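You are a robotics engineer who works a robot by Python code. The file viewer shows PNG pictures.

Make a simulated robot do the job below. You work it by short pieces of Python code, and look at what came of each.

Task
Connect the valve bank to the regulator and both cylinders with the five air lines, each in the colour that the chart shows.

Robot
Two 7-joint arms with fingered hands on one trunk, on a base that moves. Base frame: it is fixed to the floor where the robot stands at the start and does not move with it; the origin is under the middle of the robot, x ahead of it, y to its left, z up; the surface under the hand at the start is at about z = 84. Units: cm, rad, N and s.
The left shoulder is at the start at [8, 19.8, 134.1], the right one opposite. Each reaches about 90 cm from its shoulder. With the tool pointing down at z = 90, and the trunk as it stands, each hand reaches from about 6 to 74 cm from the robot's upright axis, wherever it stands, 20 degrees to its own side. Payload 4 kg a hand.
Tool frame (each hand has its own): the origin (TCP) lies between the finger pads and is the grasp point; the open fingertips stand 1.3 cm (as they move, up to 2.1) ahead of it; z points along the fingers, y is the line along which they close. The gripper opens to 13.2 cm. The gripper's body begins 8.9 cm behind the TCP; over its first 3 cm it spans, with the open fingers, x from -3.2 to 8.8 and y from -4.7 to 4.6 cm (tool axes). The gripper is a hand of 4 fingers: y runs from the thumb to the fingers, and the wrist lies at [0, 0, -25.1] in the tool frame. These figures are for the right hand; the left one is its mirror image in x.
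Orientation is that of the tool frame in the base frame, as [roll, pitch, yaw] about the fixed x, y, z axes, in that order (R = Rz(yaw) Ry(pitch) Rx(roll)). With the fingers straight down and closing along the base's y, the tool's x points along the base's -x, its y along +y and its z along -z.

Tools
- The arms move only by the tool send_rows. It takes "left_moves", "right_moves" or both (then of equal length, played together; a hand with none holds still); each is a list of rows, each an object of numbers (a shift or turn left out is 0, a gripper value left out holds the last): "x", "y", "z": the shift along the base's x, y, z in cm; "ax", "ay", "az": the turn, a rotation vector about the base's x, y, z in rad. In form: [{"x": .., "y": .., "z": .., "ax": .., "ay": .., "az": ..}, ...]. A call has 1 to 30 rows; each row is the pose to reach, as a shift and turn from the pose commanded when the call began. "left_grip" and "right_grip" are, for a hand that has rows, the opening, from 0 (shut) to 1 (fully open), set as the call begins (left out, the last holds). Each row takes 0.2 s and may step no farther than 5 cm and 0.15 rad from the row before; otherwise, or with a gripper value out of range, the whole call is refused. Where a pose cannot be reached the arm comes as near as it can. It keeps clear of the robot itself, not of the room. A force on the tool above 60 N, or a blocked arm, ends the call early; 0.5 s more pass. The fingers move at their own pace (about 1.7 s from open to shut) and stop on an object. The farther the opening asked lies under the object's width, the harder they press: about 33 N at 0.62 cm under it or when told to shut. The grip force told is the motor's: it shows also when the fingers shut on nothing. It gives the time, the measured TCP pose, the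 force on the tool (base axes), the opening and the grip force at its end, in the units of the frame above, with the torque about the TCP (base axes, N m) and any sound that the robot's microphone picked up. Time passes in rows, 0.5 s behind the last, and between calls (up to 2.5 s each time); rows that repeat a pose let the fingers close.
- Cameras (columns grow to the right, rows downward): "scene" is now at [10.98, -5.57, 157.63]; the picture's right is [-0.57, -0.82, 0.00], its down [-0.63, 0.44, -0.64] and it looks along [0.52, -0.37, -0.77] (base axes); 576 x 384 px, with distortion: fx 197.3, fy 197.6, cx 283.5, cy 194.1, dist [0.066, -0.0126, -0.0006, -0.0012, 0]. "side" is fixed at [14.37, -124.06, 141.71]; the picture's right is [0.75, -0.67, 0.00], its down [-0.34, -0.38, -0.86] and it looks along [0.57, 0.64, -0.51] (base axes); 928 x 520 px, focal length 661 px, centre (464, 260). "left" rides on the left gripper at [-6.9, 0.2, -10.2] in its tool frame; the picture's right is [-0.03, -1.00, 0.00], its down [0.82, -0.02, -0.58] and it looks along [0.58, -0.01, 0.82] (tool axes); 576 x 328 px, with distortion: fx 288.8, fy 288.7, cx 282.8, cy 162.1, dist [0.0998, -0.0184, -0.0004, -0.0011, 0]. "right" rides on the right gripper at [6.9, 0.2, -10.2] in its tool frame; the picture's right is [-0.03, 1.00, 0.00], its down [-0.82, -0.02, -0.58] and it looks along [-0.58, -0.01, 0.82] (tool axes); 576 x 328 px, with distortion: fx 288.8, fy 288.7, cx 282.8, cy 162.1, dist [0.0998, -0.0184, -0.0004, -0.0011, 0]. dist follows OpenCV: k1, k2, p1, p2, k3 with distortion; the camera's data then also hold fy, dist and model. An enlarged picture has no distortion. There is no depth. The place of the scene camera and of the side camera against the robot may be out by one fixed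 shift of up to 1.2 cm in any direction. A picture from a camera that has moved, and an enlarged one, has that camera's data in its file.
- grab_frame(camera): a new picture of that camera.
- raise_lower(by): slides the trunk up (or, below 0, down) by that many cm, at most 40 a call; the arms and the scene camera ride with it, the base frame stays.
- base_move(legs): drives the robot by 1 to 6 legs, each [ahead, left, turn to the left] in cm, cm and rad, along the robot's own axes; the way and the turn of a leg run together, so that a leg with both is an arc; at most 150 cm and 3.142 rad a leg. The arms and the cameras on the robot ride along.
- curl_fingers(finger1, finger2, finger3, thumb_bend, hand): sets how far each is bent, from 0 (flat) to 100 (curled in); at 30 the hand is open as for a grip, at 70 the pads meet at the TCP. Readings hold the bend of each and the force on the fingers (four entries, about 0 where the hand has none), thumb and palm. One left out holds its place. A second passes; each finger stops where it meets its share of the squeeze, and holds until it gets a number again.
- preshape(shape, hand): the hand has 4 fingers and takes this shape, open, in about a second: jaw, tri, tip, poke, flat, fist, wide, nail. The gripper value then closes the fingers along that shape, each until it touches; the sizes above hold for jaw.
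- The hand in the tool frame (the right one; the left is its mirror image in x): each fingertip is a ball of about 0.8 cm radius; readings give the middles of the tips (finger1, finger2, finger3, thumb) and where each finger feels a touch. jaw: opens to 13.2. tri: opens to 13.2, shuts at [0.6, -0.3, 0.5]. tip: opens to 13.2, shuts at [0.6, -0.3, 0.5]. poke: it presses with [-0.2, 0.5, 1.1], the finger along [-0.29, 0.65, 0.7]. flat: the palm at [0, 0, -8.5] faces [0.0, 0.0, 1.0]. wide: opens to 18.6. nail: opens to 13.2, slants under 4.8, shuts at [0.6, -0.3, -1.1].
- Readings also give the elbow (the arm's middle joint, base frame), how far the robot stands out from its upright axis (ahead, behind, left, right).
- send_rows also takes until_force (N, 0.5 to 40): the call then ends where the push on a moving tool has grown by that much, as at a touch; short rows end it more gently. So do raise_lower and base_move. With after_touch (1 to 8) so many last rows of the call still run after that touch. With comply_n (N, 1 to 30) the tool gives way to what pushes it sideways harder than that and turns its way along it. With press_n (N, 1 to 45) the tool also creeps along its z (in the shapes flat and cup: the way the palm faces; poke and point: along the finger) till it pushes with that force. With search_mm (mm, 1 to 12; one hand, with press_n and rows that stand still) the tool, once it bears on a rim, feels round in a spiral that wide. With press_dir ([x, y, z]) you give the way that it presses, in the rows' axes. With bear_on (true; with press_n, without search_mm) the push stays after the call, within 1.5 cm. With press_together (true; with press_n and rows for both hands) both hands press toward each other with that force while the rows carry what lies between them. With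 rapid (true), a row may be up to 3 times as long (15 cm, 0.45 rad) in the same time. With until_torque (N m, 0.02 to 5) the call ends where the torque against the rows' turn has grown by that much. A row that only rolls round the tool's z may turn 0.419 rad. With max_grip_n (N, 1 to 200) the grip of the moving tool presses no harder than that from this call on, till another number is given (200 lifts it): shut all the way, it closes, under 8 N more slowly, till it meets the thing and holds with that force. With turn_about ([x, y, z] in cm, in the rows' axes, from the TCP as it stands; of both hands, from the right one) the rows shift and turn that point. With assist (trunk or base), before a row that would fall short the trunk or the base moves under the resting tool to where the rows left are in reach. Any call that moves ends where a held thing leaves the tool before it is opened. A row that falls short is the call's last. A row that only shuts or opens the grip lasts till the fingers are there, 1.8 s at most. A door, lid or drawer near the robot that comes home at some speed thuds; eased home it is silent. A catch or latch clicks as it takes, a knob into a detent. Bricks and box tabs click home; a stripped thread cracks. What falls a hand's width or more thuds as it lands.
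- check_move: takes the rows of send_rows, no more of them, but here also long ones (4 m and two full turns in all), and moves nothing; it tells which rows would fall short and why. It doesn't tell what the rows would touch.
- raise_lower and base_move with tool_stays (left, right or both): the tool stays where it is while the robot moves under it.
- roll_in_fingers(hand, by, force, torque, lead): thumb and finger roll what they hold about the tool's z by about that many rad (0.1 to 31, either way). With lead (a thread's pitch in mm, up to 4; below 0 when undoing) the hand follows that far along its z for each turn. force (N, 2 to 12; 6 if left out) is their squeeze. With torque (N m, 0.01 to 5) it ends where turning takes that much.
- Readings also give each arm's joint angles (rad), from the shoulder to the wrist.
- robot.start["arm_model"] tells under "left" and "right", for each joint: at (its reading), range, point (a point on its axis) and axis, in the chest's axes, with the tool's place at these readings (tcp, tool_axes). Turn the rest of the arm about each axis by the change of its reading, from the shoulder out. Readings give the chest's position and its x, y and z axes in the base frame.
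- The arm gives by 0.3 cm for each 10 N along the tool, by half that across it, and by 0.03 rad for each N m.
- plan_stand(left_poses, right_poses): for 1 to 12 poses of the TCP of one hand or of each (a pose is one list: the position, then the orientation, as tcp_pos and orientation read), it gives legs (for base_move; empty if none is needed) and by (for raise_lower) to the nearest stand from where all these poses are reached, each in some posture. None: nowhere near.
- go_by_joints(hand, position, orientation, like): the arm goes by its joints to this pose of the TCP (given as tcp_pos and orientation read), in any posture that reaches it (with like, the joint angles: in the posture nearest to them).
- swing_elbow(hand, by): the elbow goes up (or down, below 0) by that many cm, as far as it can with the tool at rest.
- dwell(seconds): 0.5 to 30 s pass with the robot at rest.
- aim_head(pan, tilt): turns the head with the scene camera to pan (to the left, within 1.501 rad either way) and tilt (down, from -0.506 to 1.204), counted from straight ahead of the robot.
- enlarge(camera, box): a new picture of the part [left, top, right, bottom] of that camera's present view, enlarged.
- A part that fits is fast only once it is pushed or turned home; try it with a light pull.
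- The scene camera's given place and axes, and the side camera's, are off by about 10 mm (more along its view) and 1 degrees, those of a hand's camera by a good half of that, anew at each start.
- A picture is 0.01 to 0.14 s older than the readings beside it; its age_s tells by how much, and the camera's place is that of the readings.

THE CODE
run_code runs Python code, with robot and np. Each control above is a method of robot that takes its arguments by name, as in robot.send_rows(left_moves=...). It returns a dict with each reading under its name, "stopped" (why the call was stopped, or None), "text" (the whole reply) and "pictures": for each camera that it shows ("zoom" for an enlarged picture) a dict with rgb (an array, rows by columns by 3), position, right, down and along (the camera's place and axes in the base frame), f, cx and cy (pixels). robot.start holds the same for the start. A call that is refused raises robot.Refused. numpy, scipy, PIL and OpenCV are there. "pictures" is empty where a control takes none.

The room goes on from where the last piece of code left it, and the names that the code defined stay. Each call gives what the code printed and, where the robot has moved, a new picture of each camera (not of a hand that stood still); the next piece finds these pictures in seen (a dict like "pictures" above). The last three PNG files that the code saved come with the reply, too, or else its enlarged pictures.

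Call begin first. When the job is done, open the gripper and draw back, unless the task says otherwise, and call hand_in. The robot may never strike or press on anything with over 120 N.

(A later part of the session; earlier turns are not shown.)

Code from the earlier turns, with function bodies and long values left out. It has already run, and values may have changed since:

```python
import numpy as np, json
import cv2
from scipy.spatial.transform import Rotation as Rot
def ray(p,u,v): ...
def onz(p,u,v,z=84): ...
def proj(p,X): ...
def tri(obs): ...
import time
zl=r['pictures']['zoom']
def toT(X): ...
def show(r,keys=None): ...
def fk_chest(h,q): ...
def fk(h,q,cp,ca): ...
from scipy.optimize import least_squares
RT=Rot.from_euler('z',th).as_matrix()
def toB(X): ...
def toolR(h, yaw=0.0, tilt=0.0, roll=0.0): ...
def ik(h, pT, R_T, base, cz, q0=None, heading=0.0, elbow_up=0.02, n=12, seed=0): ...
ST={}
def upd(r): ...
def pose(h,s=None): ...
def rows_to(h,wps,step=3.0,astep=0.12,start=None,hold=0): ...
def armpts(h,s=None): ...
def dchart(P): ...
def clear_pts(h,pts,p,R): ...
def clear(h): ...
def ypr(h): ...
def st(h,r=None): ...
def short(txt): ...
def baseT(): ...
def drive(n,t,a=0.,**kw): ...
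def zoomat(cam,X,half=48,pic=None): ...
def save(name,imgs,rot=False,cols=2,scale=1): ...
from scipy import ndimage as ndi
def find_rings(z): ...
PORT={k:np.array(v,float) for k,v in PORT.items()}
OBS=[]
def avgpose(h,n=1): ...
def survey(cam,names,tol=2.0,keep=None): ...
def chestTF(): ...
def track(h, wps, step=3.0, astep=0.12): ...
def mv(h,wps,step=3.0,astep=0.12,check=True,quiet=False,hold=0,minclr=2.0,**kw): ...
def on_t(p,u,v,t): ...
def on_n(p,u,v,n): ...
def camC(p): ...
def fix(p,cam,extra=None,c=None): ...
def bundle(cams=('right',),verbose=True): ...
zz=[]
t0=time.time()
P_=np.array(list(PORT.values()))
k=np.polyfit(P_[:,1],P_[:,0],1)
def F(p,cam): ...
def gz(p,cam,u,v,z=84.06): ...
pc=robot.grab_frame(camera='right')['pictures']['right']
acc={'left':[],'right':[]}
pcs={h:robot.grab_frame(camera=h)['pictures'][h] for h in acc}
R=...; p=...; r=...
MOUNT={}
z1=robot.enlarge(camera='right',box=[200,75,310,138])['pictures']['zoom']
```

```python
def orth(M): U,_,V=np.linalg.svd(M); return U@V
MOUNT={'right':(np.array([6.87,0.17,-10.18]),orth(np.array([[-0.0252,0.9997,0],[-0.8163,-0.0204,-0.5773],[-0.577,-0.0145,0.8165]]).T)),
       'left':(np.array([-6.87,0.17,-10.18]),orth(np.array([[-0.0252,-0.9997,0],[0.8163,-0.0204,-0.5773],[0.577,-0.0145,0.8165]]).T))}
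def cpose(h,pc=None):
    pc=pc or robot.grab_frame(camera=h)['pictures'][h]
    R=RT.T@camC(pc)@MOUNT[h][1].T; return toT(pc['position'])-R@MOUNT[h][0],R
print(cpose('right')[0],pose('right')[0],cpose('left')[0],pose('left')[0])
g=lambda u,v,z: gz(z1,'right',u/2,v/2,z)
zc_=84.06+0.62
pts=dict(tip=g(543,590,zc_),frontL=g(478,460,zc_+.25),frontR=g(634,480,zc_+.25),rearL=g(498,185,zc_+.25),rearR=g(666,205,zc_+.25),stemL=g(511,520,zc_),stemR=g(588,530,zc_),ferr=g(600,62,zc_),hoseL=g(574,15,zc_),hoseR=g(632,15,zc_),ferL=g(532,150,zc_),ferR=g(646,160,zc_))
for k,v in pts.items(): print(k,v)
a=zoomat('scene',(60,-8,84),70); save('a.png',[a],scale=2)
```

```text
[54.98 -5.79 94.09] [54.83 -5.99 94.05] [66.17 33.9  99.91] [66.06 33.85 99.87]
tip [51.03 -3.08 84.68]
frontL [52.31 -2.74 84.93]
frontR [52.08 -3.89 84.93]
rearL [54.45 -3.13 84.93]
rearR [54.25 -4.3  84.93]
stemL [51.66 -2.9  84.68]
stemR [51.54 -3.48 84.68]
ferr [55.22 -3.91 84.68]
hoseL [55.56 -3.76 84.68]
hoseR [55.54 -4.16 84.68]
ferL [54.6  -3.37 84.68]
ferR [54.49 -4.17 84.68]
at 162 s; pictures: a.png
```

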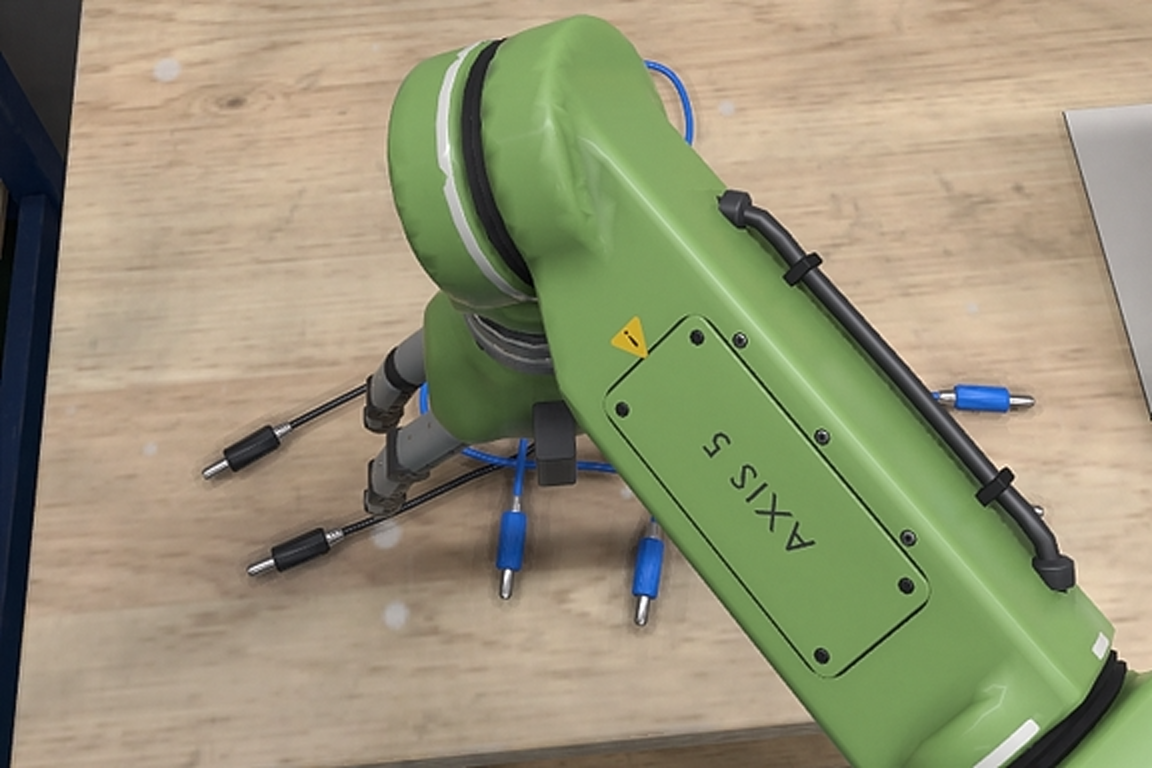

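```python
ps=[gz(zl,'left',*q,84.66) for q in ((349,216),(385,185),(466,114),(493,90))]
print([np.linalg.norm(ps[i+1]-ps[i]) for i in range(3)],ps[1])
ps=[gz(zl,'left',*q,84.66) for q in ((62,13),(106,13),(203,14),(231,13))]
print([np.linalg.norm(ps[i+1]-ps[i]) for i in range(3)],ps[1])
DIM=dict(stem=1.4,sleeve=2.5,ferr=0.9,w=1.2,rs=0.3)
def plug_parts(x,D=None):
    # x: sleeve-front centre (T), yaw, pitch(up), roll
    D=D or DIM
    R=Rot.from_euler('ZYX',[x[3],-x[4],x[5]]).as_matrix()
    def ring(s,r,n=24,ph=0.):
        a=ph+np.arange(n)*2*np.pi/n; return np.column_stack([np.full(n,s),r*np.cos(a),r*np.sin(a)])
    ro=D['w']/2/np.cos(np.pi/8)
    parts=dict(stem=np.r_[ring(0,D['rs']),ring(D['stem']-0.2,D['rs']),ring(D['stem'],D['rs']-0.1)],
      sleeve=np.r_[ring(0,ro*.88,8,np.pi/8),ring(-0.12,ro,8,np.pi/8),ring(-D['sleeve']+0.12,ro,8,np.pi/8),ring(-D['sleeve'],ro*.88,8,np.pi/8)],
      ferr=np.r_[ring(-D['sleeve'],0.4),ring(-D['sleeve']-D['ferr'],0.27)])
    return {k:v@R.T+x[:3] for k,v in parts.items()}
def projN(p,XT):
    X=(np.atleast_2d(XT)@RT.T-p['position']); c=X@np.column_stack([p['right'],p['down'],p['along']])
    assert 'dist' not in p
    return np.column_stack([p['cx']+p['f']*c[:,0]/c[:,2],p['cy']+p['f']*c[:,1]/c[:,2]])
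def overlay(z,x,sc=2,marks=(),col=(0,255,0)):
    im=cv2.resize(z['rgb'],None,fx=sc,fy=sc,interpolation=cv2.INTER_CUBIC).copy()
    if x is not None:
        for k,V in plug_parts(x).items():
            uv=(projN(z,V)+0.5)*sc-0.5; hull=cv2.convexHull(uv.astype(np.float32))
            cv2.polylines(im,[np.round(hull*8).astype(np.int32)],True,col,1,cv2.LINE_AA,3)
    for X in marks:
        u,v=(projN(z,X)[0]+0.5)*sc-0.5; cv2.drawMarker(im,(int(round(u)),int(round(v))),(255,0,255),cv2.MARKER_CROSS,9,1)
    return im
def hull_samples(z,x,D=None,ds=4.):
    out=[]; parts=plug_parts(x,D); uvs={k:projN(z,V) for k,V in parts.items()}
    hulls={k:cv2.convexHull(uv.astype(np.float32),returnPoints=False).ravel() for k,uv in uvs.items()}
    for k in parts:
        idx=hulls[k]; uv=uvs[k]; cen=uv[idx].mean(0)
        for a,b in zip(idx,np.roll(idx,-1)):
            L=np.linalg.norm(uv[b]-uv[a])
            if L<0.5: continue
            n=max(1,int(L/ds)); nr=np.array([uv[b,1]-uv[a,1],uv[a,0]-uv[b,0]])/L
            if nr@(uv[a]-cen)<0: nr=-nr
            for s in (np.arange(n)+.5)/n:
                q=uv[a]*(1-s)+uv[b]*s
                if any(j!=k and cv2.pointPolygonTest(uvs[j][hulls[j]].astype(np.float32),(float(q[0]),float(q[1])),True)>-2 for j in parts): continue
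                out.append((k,a,b,s,q,nr,min(1,L/ds)))
    return out
def fit_plug(views,x0,free=(0,1,2,3,4,5),prior=None,rng=(14,8,5,3,3),dims=(),verbose=True):
    x=np.array(x0,float); free=list(free); D=dict(DIM)
    labs=[cv2.GaussianBlur(cv2.cvtColor(z['rgb'],cv2.COLOR_RGB2LAB).astype(np.float32),(0,0),1.0)*np.array([.6,1.3,1.3],np.float32) for z in views]
    sig=np.array([.5,.5,.5,.3,.3,.3]) if prior is None else np.array(prior)
    for R_ in rng:
        M=[]
        for vi,z in enumerate(views):
            H,W=z['rgb'].shape[:2]
            for k,a,b,s,q,nr,wt in hull_samples(z,x,D):
                if not(3<q[0]<W-3 and 3<q[1]<H-3): continue
                o=np.arange(-R_,R_+.01,.5); P=q+o[:,None]*nr
                pr=np.stack([ndi.map_coordinates(labs[vi][...,c],[P[:,1],P[:,0]],order=1,mode='nearest') for c in range(3)],1)
                gd=np.linalg.norm(np.gradient(pr,.5,axis=0),axis=1); j=np.argmax(gd*np.exp(-.5*(o/(R_*.9))**2))
                if gd[j]>2.0 and 0<j<len(o)-1: M.append((vi,k,a,b,s,P[j],nr,np.sqrt(wt)*min(1,gd[j]/6)))
        def res(y):
            xx=x.copy(); xx[free]=y[:len(free)]; DD=dict(D)
            for i,dn in enumerate(dims): DD[dn]=y[len(free)+i]
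            parts=plug_parts(xx,DD); uv=[{k:projN(z,V) for k,V in parts.items()} for z in views]
            return np.r_[[w*((uv[vi][k][a]*(1-s)+uv[vi][k][b]*s-q)@nr) for vi,k,a,b,s,q,nr,w in M],((xx-x0)/sig)[free]]
        s_=least_squares(res,np.r_[x[free],[D[d] for d in dims]],loss='cauchy',f_scale=max(1,R_/4),x_scale=0.01); x[free]=s_.x[:len(free)]
        for i,dn in enumerate(dims): D[dn]=s_.x[len(free)+i]
    if verbose: print('fit',x[:3],np.degrees(x[3:]),'n',len(M),'med',round(float(np.median(np.abs(s_.fun))),2),{d:round(D[d],3) for d in dims})
    return x
zf=F(z1,'right')
z2=F(zoomat('scene',(53,-3.5,84.6),48),'scene')
x0=np.array([52.15,-3.3,84.66,np.radians(169),0,0])
x1=fit_plug([zf],x0,free=(0,1,3),dims=('stem','sleeve','ferr','w','rs'))
save('a.png',[overlay(zf,x1)])
```

```text
[np.float64(1.2739265306904117), np.float64(2.671685899779424), np.float64(0.8341998593922206)] [52.14 -3.5  84.66]
[np.float64(1.2398152345588727), np.float64(2.7396044810945206), np.float64(0.7821359102588311)] [53.5   7.45 84.66]
fit [52.11 -3.28 84.66] [168.94   0.     0.  ] n 157 med 0.07 {'stem': np.float64(1.174), 'sleeve': np.float64(2.471), 'ferr': np.float64(0.807), 'w': np.float64(1.185), 'rs': np.float64(0.3)}
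at 162 s; pictures: a.png
```

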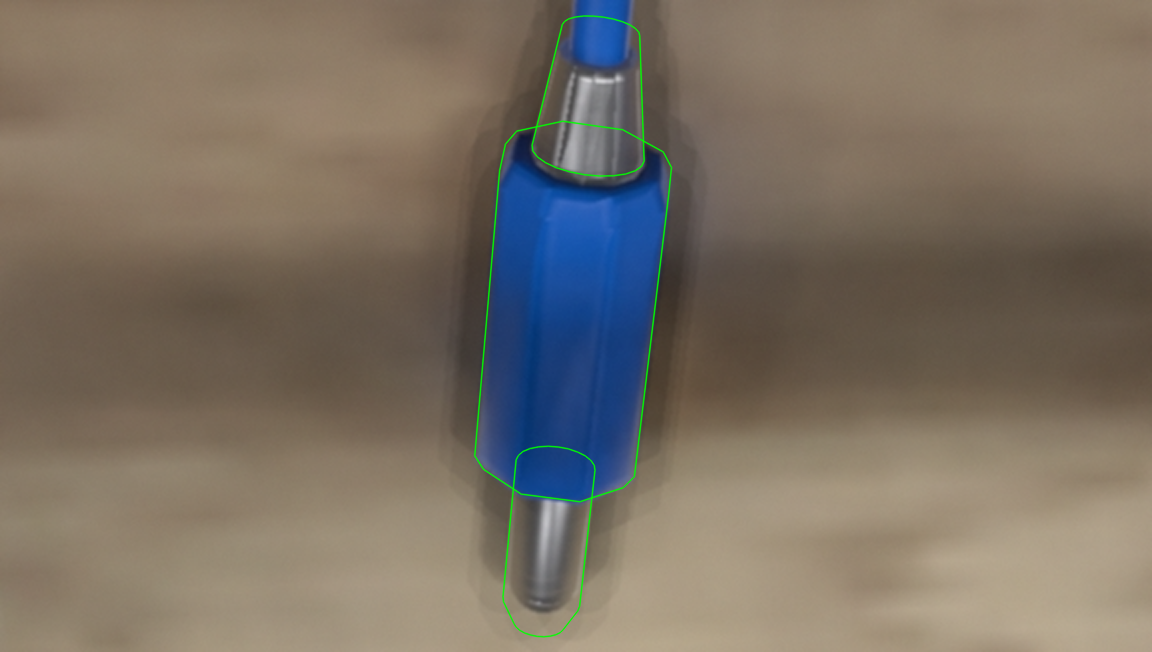

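```python
DIM.update(stem=1.2,sleeve=2.5,ferr=0.8,w=1.2)
def axis(x): return np.array([np.cos(x[3])*np.cos(x[4]),np.sin(x[3])*np.cos(x[4]),np.sin(x[4])])
def vplug(cam,x,half=56,off=-1.0): return F(zoomat(cam,x[:3]+off*axis(x),half),cam)
r=mv('right',[((52,-5,91),toolR('right',np.radians(90)))])
va=vplug('right',x1,64)
r=mv('right',[((55,-3.8,89),toolR('right',x1[3]))])
vb=vplug('right',x1,72)
x2=fit_plug([zf,va,vb],x1,dims=('stem','sleeve','ferr','w','rs'))
save('a.png',[overlay(va,x2),overlay(vb,x2)],cols=1)
```

```text
right: p[52.21 -4.95 91.15] ypr[89.71 -0.17  0.38] F[-0.69  0.51 -0.3 ] w13.19 gf0.1 q[-0.68 -0.72  1.2   1.27  2.37  2.19 -0.08] clr{'upper': 33.1, 'fore': 28.9, 'hand': 26.1, 'cam': 22.5, 'tips': 26.1} 
right: p[54.8  -3.73 88.9 ] ypr[169.12   0.11   0.03] F[-0.06  0.19 -0.3 ] w13.19 gf0.0 q[-0.65 -0.65  1.27  1.03  2.47  2.03 -1.4 ] clr{'upper': 32.2, 'fore': 27.9, 'hand': 26.4, 'cam': 27.4, 'tips': 26.9} 
fit [52.03 -3.3  84.44] [169.7   -3.41   4.39] n 426 med 0.5 {'stem': np.float64(1.28), 'sleeve': np.float64(2.519), 'ferr': np.float64(0.834), 'w': np.float64(1.182), 'rs': np.float64(0.255)}
at 168 s; pictures: scene, right, side, a.png
```

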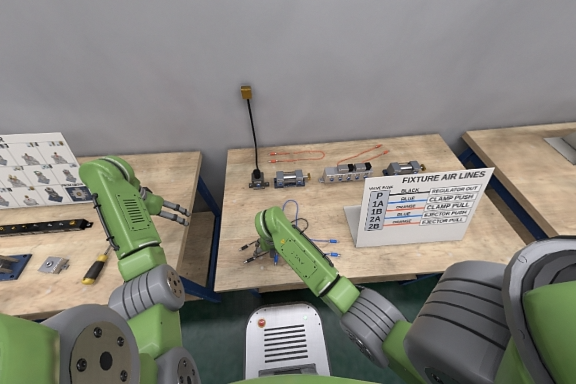

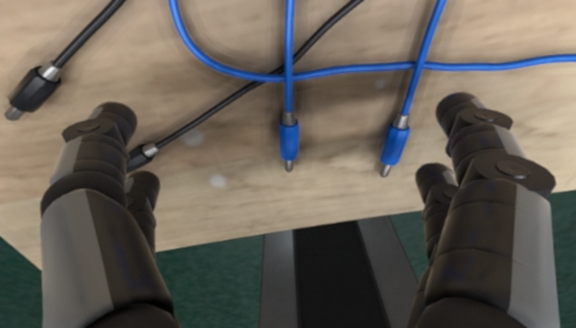

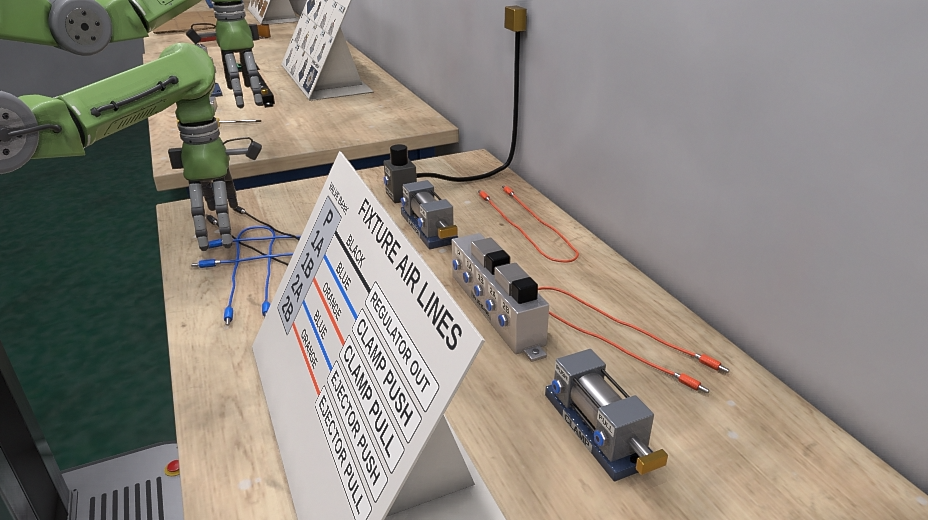

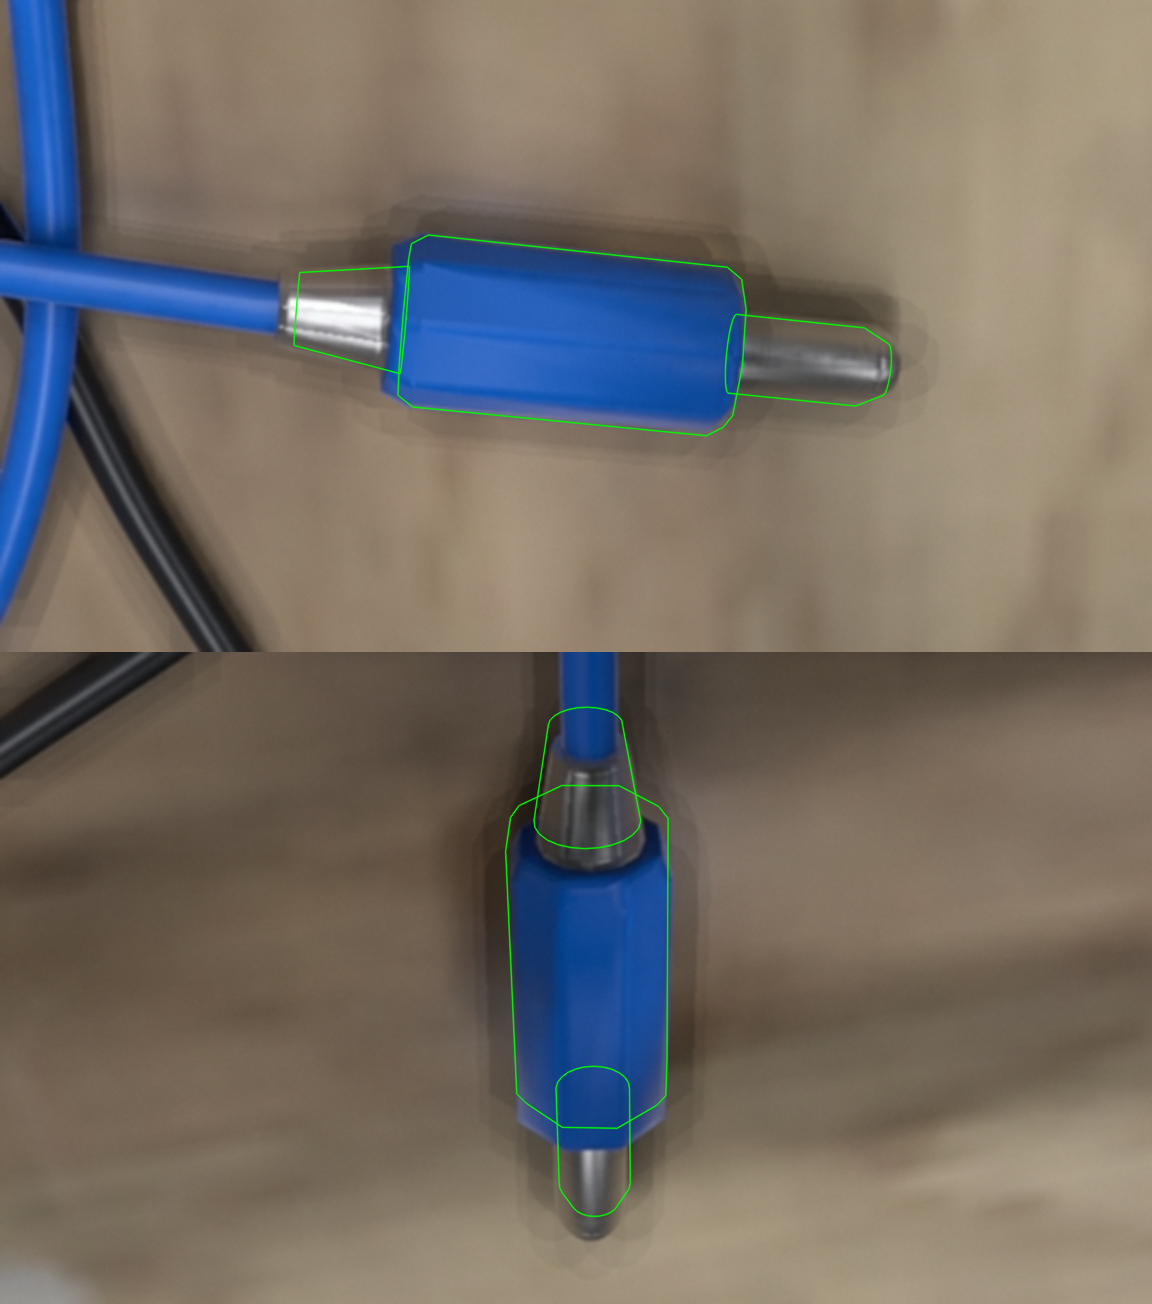

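```python
xs=[]
for v in (zf,va,vb):
    xs.append(fit_plug([v],x1,free=(0,1,3),rng=(24,14,8,5,3,3),dims=('stem','sleeve','ferr','w','rs')))
vb2=vplug('right',x1,72); fit_plug([vb2],x1,free=(0,1,3),rng=(24,14,8,5,3,3))
print(vb['position'],vb2['position'])
save('a.png',[overlay(va,xs[1]),overlay(vb,xs[2])],cols=1)
```

```text
fit [52.09 -3.27 84.66] [168.87   0.     0.  ] n 125 med 0.18 {'stem': np.float64(-39.514), 'sleeve': np.float64(2.485), 'ferr': np.float64(0.507), 'w': np.float64(1.185), 'rs': np.float64(0.115)}
fit [52.02 -3.41 84.66] [171.24   0.     0.  ] n 166 med 0.24 {'stem': np.float64(1.084), 'sleeve': np.float64(2.607), 'ferr': np.float64(0.794), 'w': np.float64(1.163), 'rs': np.float64(0.07)}
fit [51.95 -3.26 84.66] [168.63   0.     0.  ] n 149 med 0.31 {'stem': np.float64(1.254), 'sleeve': np.float64(2.469), 'ferr': np.float64(0.86), 'w': np.float64(1.191), 'rs': np.float64(0.014)}
fit [51.96 -3.26 84.66] [168.73   0.     0.  ] n 136 med 0.42 {}
[ 57.75 -23.88 100.15] [ 57.75 -23.88 100.15]
at 168 s; pictures: a.png
```

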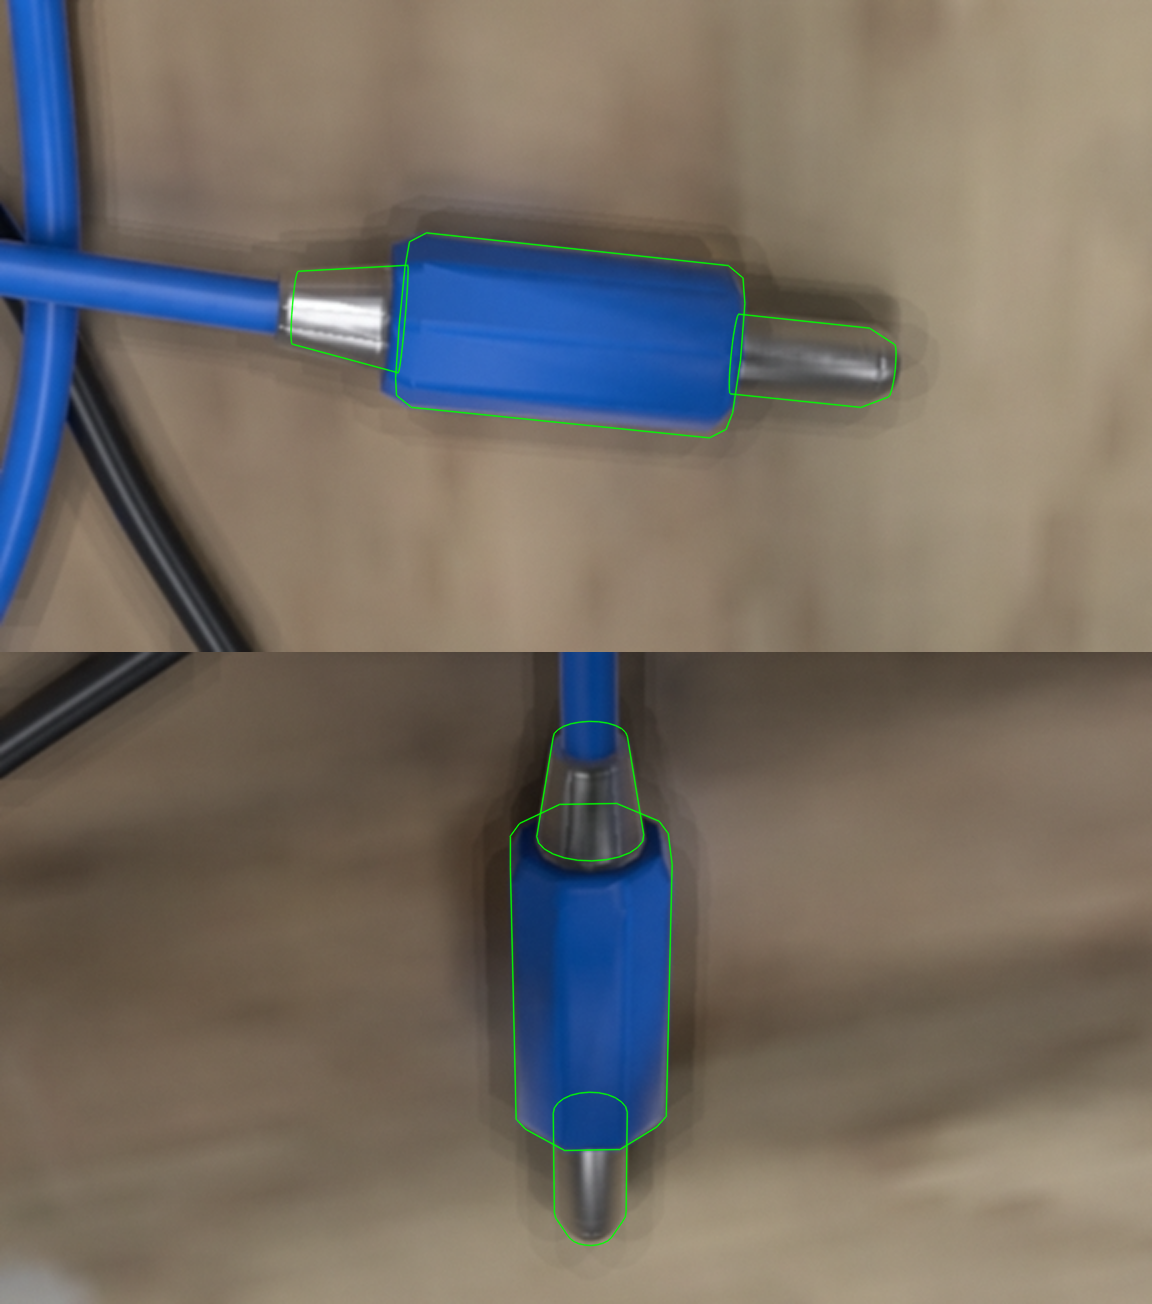

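```python
DIM.update(stem=1.2,sleeve=2.6,ferr=0.8,w=1.19,rs=0.29)
pc=F(robot.grab_frame(camera='right')['pictures']['right'],'right')
def init_from(p,tip,rear,z=84.66):
    a=toT(onz(p,*tip,z));b=toT(onz(p,*rear,z)); d=(a-b)/np.linalg.norm(a-b); m=(a+b)/2
    print('len',round(float(np.linalg.norm(a-b)),2))
    return np.r_[m+d*1.1,np.arctan2(d[1],d[0]),0,0]
xa=init_from(pc,(385,175),(402,116)); print(xa)
GOFF=1.35
def grasp_pose(h,x,z,goff=None):
    d=np.array([np.cos(x[3]),np.sin(x[3]),0]); p=x[:3]-d*((goff or GOFF)+1.8); p[2]=z; return p,toolR(h,x[3])
def mvp(h,wps,**kw):
    # as mv, but from the camera-derived pose
    p,R=cpose(h); ST[h+'_tcp_pos']=list(toB(p)); ST[h+'_orientation']=list(Rot.from_matrix(RT@R).as_euler('xyz'))
    return mv(h,wps,**kw)
r=mvp('right',[grasp_pose('right',xa,88.5)],grip=0.24,hold=4,max_grip_n=20)
v=vplug('right',xa,72); xa=fit_plug([v],xa,free=(0,1,3),rng=(24,14,8,5,3,3))
p,R=cpose('right'); tips=[p+R@np.array(t) for t in ST['right_fingertips']]; print(ST['right_fingertips'])
vw=F(robot.enlarge(camera='right',box=[144,60,432,224])['pictures']['zoom'],'right')
save('a.png',[overlay(v,xa),overlay(vw,xa,marks=tips)],cols=1)
```

```text
len 4.37
[50.06 -9.53 84.66  2.91  0.    0.  ]
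right: p[ 53.16 -10.53  88.6 ] ypr[166.66  -0.11  -0.21] F[ 0.86  0.91 -1.2 ] w3.69 gf0.4 q[-0.5  -0.87  1.3   1.2   2.49  1.99 -1.48] clr{'upper': 35.2, 'fore': 24.1, 'hand': 20.2, 'cam': 20.3, 'tips': 20.2} 
fit [50.22 -9.54 84.66] [165.25   0.     0.  ] n 139 med 0.47 {}
[[1.84, 2.42, 0.53], [-1.88, 2.41, 0.45], [-1.81, -2.38, 0.56], [1.89, -2.89, 0.55]]
at 170 s; pictures: scene, right, side, a.png
```

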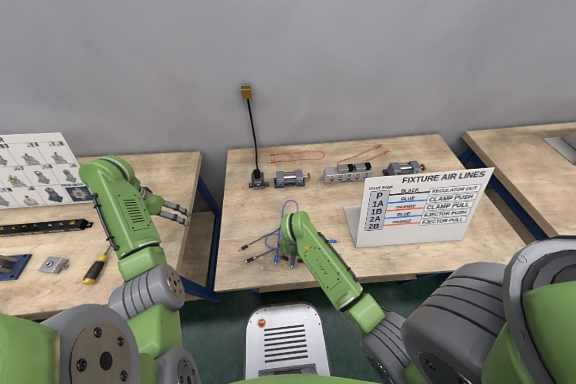

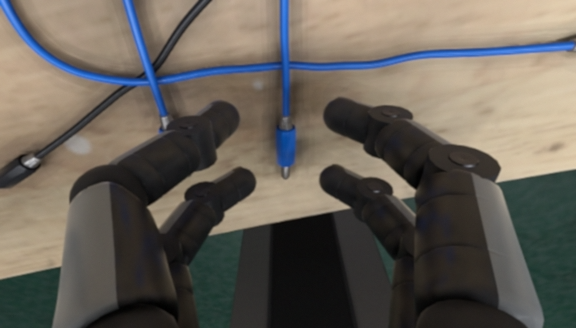

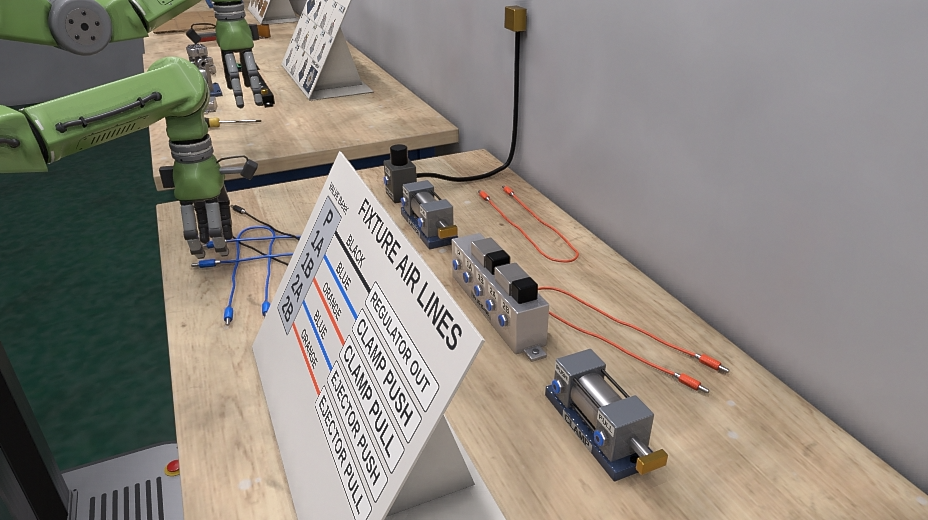

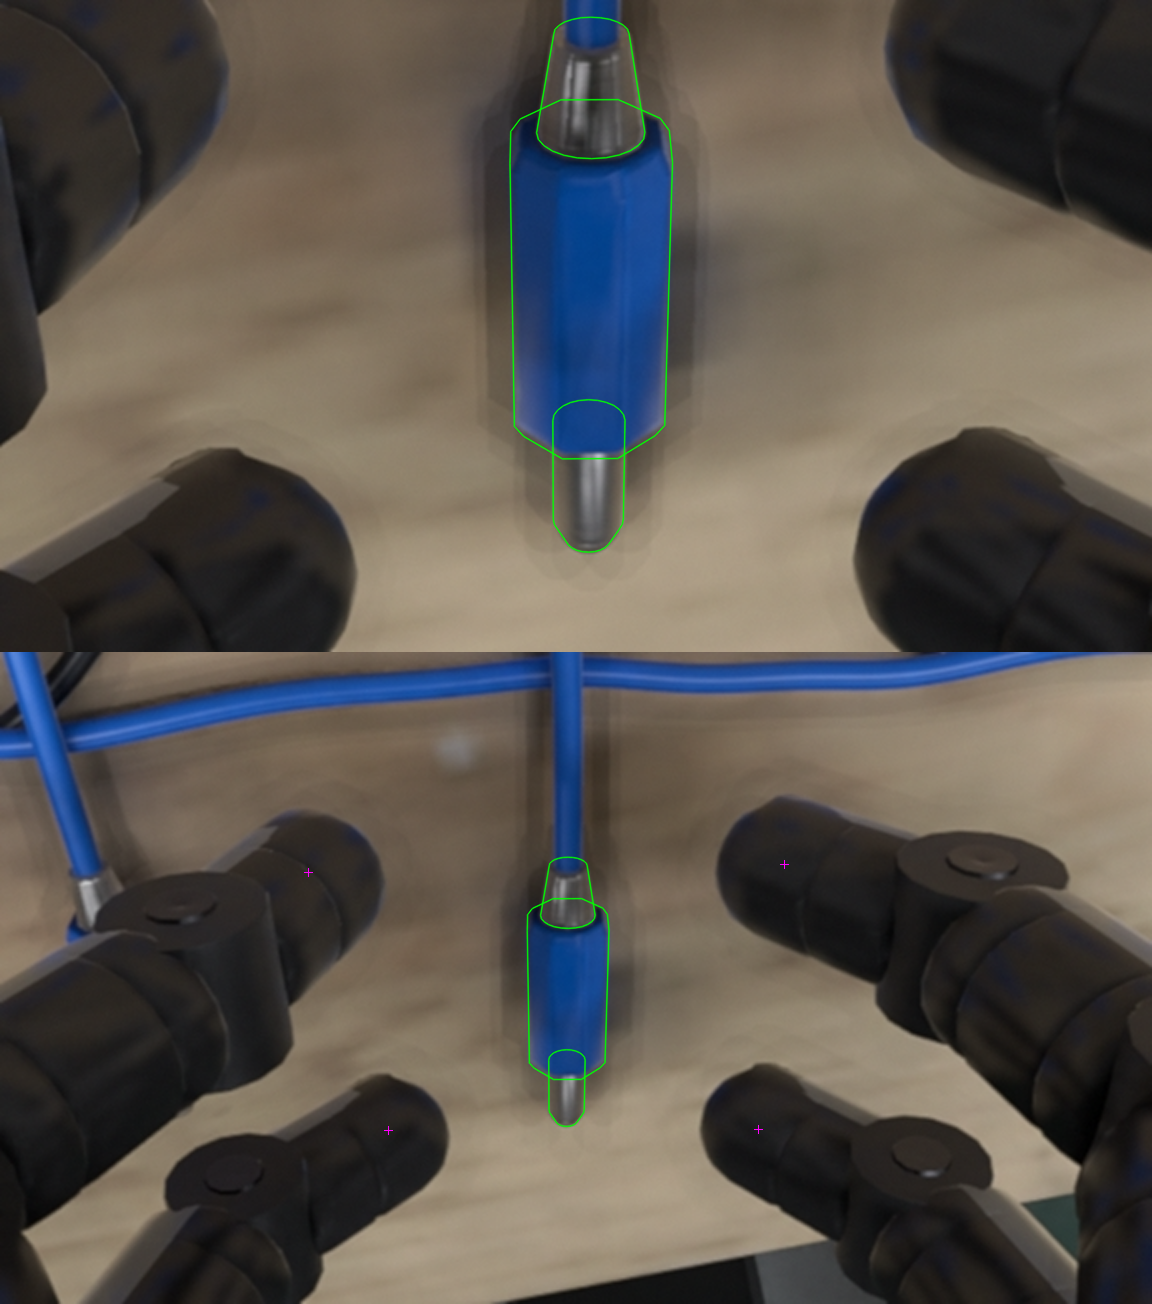

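```python
def fingers(h): print('  tips',ST[h+'_fingertips'],'ff',ST[h+'_finger forces'],'bend',ST[h+'_bend'])
def rel(h,d,n=1,hold=0,rot=None,quiet=False,**kw):
    d=RT@np.array(d,float); a=RT@np.array(rot if rot is not None else [0,0,0.])
    rows=[dict(x=float(d[0]*i/n),y=float(d[1]*i/n),z=float(d[2]*i/n),ax=float(a[0]*i/n),ay=float(a[1]*i/n),az=float(a[2]*i/n)) for i in range(1,n+1)]; rows+=[rows[-1]]*hold
    if 'grip' in kw: kw[h+'_grip']=kw.pop('grip')
    r=upd(robot.send_rows(**{h+'_moves':rows},**kw))
    if not quiet or r['stopped']: st(h,r)
    snd=[l for l in r['text'].split('\n') if any(w in l for w in('sound','click','thud','heard','microphone'))]
    if snd: print('  SOUND',snd)
    return r
r=mvp('right',[grasp_pose('right',xa,86.2)],hold=2); fingers('right')
print(cpose('right')[0],grasp_pose('right',xa,86.2)[0])
r=rel('right',(0,0,-1.5),n=10,until_force=2.5); fingers('right'); print(cpose('right')[0])
vw=F(robot.enlarge(camera='right',box=[144,60,432,224])['pictures']['zoom'],'right')
save('a.png',[overlay(vw,xa)],cols=1)
```

```text
right: p[ 53.11 -10.41  86.18] ypr[165.63  -0.06   0.44] F[-0.29 -0.09 -0.1 ] w3.05 gf0.0 q[-0.51 -0.82  1.23  1.17  2.51  1.92 -1.43] clr{'upper': 34.6, 'fore': 23.7, 'hand': 20.1, 'cam': 20.3, 'tips': 20.2} 
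  tips [[1.75, 2.24, 0.5], [-1.79, 2.26, 0.48], [-1.86, -2.27, 0.57], [1.85, -2.44, 0.46]] ff [0.1, 0.0, 0.0, 0.1, 0.0, 0.0] bend [61.0, 61.0, 61.0, 60.0]
[ 53.32 -10.29  86.28] [ 53.27 -10.34  86.2 ]
right: p[ 53.27 -10.43  85.4 ] ypr[165.63   0.     0.32] F[-0.95  0.01  0.4 ] w3.16 gf0.0 q[-0.51 -0.81  1.21  1.16  2.53  1.9  -1.42] clr{'upper': 34.5, 'fore': 23.4, 'hand': 19.9, 'cam': 20.3, 'tips': 20.2} STOP stopped in row 7 (right hand): the force on the tool changed by as much as was asked; the commanded pose now lies on the row's line, as far along as the tool got
  tips [[1.78, 2.32, 0.48], [-1.86, 2.47, 0.46], [-1.83, -2.37, 0.49], [1.85, -2.44, 0.46]] ff [0.4, 0.6, 0.6, 0.0, 0.1, 0.1] bend [61.0, 61.0, 61.0, 60.0]
[ 53.31 -10.42  85.5 ]
at 173 s; pictures: scene, right, side, a.png
```

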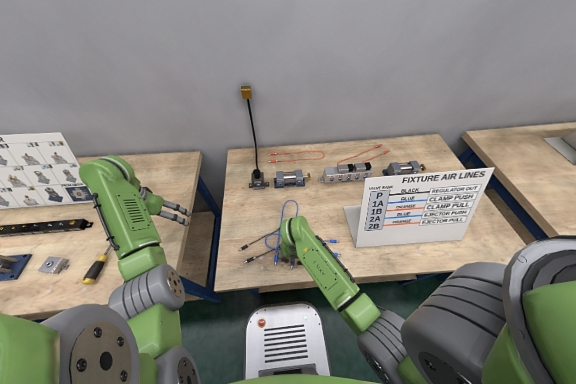

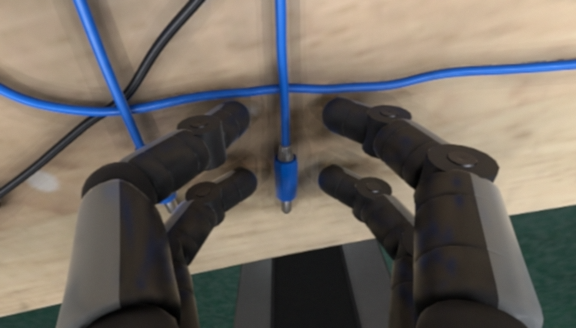

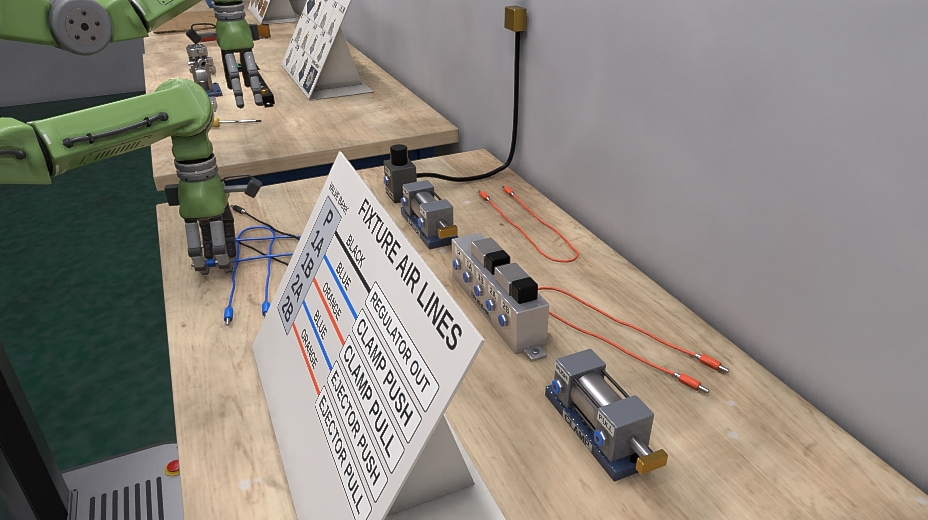

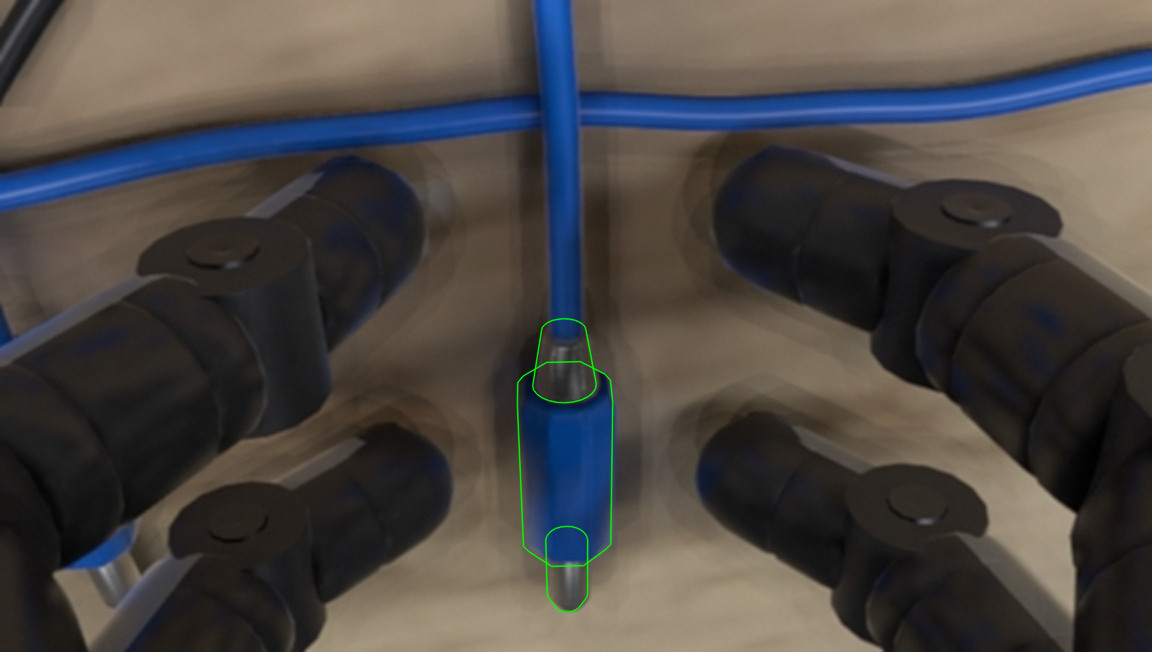

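```python
r=rel('right',(0,0,0),hold=8,grip=0.0,max_grip_n=14,press_n=3); fingers('right'); print(cpose('right')[0]); print(r['text'][-700:])
vw=F(robot.enlarge(camera='right',box=[144,60,432,224])['pictures']['zoom'],'right')
save('a.png',[overlay(vw,xa)],cols=1)
```

```text
right: p[ 53.26 -10.43  85.54] ypr[165.63  -0.11   0.32] F[1.05 0.66 2.7 ] w0.01 gf14.2 q[-0.51 -0.81  1.21  1.16  2.52  1.9  -1.42] clr{'upper': 34.5, 'fore': 23.4, 'hand': 19.9, 'cam': 20.3, 'tips': 20.2} 
  tips [[1.79, 0.86, 0.63], [-1.81, 0.95, 0.47], [-1.76, -1.25, 0.56], [1.86, -0.66, 0.69]] ff [0.0, 12.8, 11.0, 0.0, 0.8, 0.0] bend [69.0, 70.0, 67.0, 70.0]
[ 53.23 -10.39  85.45]
 forces: [0.0, 12.8, 11.0, 0.0, 0.8, 0.0]
right_fingertips: [[1.79, 0.86, 0.63], [-1.81, 0.95, 0.47], [-1.76, -1.25, 0.56], [1.86, -0.66, 0.69]]
right_touch: [-, [-1.79, 0.37, 0.64], [-1.91, -0.84, 0.79], [1.71, -0.77, 1.49]]
right_joint angles: [-0.506, -0.81, 1.211, 1.161, 2.525, 1.901, -1.421]
right_elbow: [17.69, -32.12, 114.25]
right joints allow a turn about the tool's z of: [4.538, -1.571]
trunk travel left (down, up): [-81.1, 2.9]
robot x, y, heading: [18.42, -10.32, -0.307]
stands out: [51.2, 27.5, 46.5, 33.3]
chest position: [18.23, -10.5, 140.09]
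chest axes: [[0.9524, -0.3047, -0.0012], [0.3047, 0.9524, -0.0007], [0.0014, 0.0003, 1.0]]
head pan, tilt: [-0.099, 1.0]
stops so far: 1
at 176 s; pictures: scene, right, side, a.png
```

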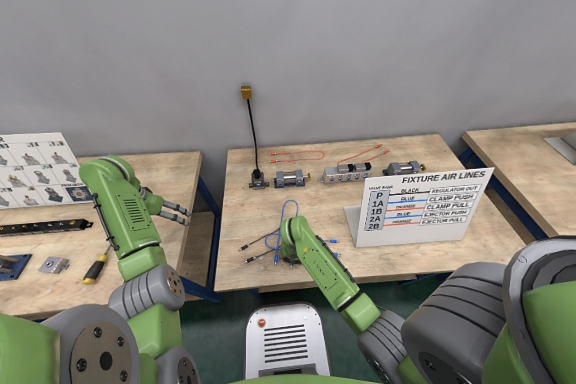

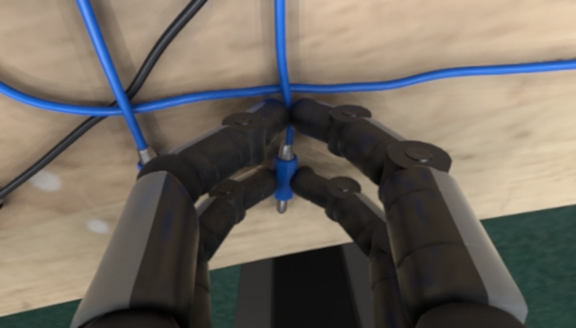

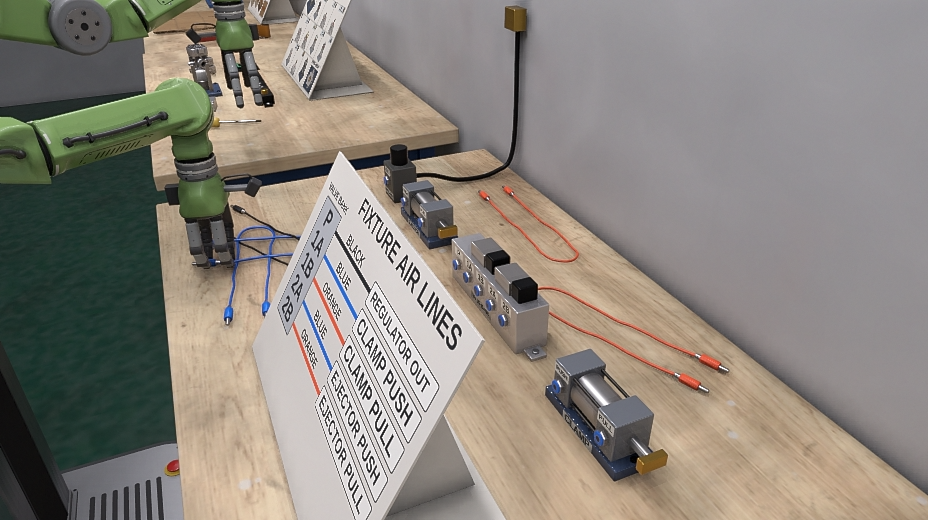

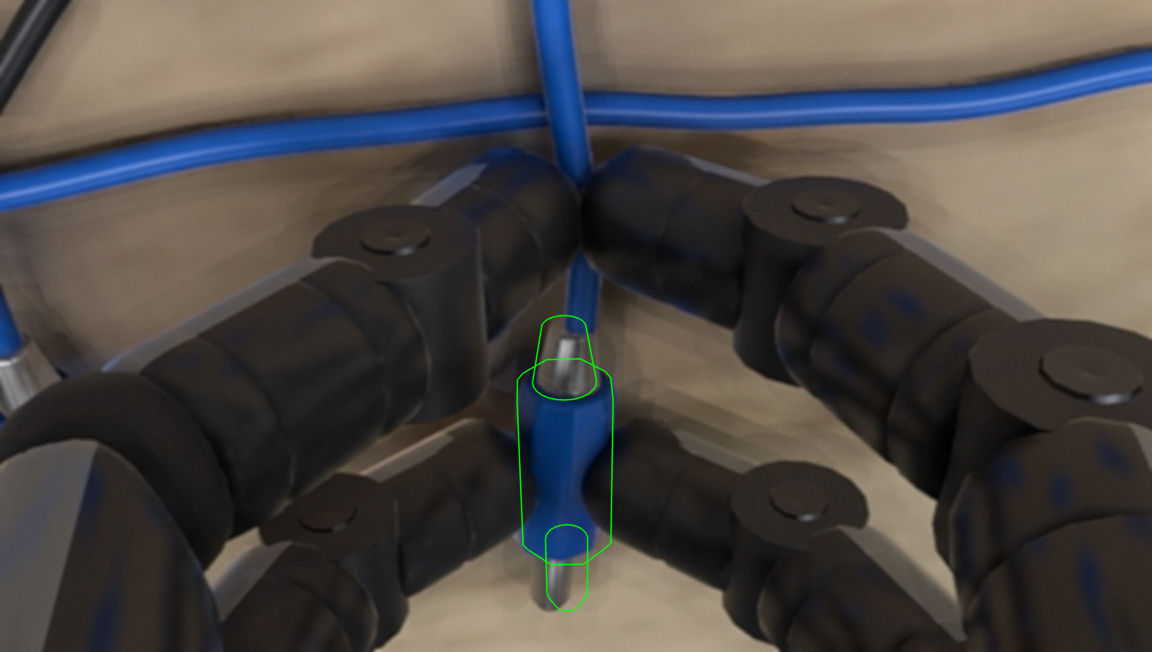

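```python
def touch(h,r): print('  ',[l for l in r['text'].split('\n') if l.startswith(h+'_touch')])
r=rel('right',(0,0,3),n=6,hold=1); fingers('right'); touch('right',r)
p,R=cpose('right')
x0=np.r_[xa[:3]+[0,0,3.0],xa[3]-0.1,0,0]
v=vplug('right',x0,64); vs=vplug('side',x0,77)
save('a.png',[overlay(v,x0),overlay(vs,x0,sc=1)],cols=1)
```

```text
right: p[ 53.19 -10.54  88.51] ypr[165.63  -0.11   0.32] F[1.01 0.12 0.  ] w0.01 gf13.9 q[-0.51 -0.86  1.29  1.2   2.48  2.   -1.47] clr{'upper': 35.0, 'fore': 24.1, 'hand': 20.2, 'cam': 20.3, 'tips': 20.2} 
  tips [[1.79, 0.86, 0.63], [-1.75, 0.8, 0.49], [-1.76, -1.14, 0.51], [1.86, -0.66, 0.69]] ff [0.0, 11.0, 10.0, 0.0, 0.1, 0.0] bend [69.0, 70.0, 68.0, 70.0]
   ['right_touch: [-, [-1.78, 0.29, 0.68], [-1.89, -0.53, 0.67], -]']
at 178 s; pictures: scene, right, side, a.png
```

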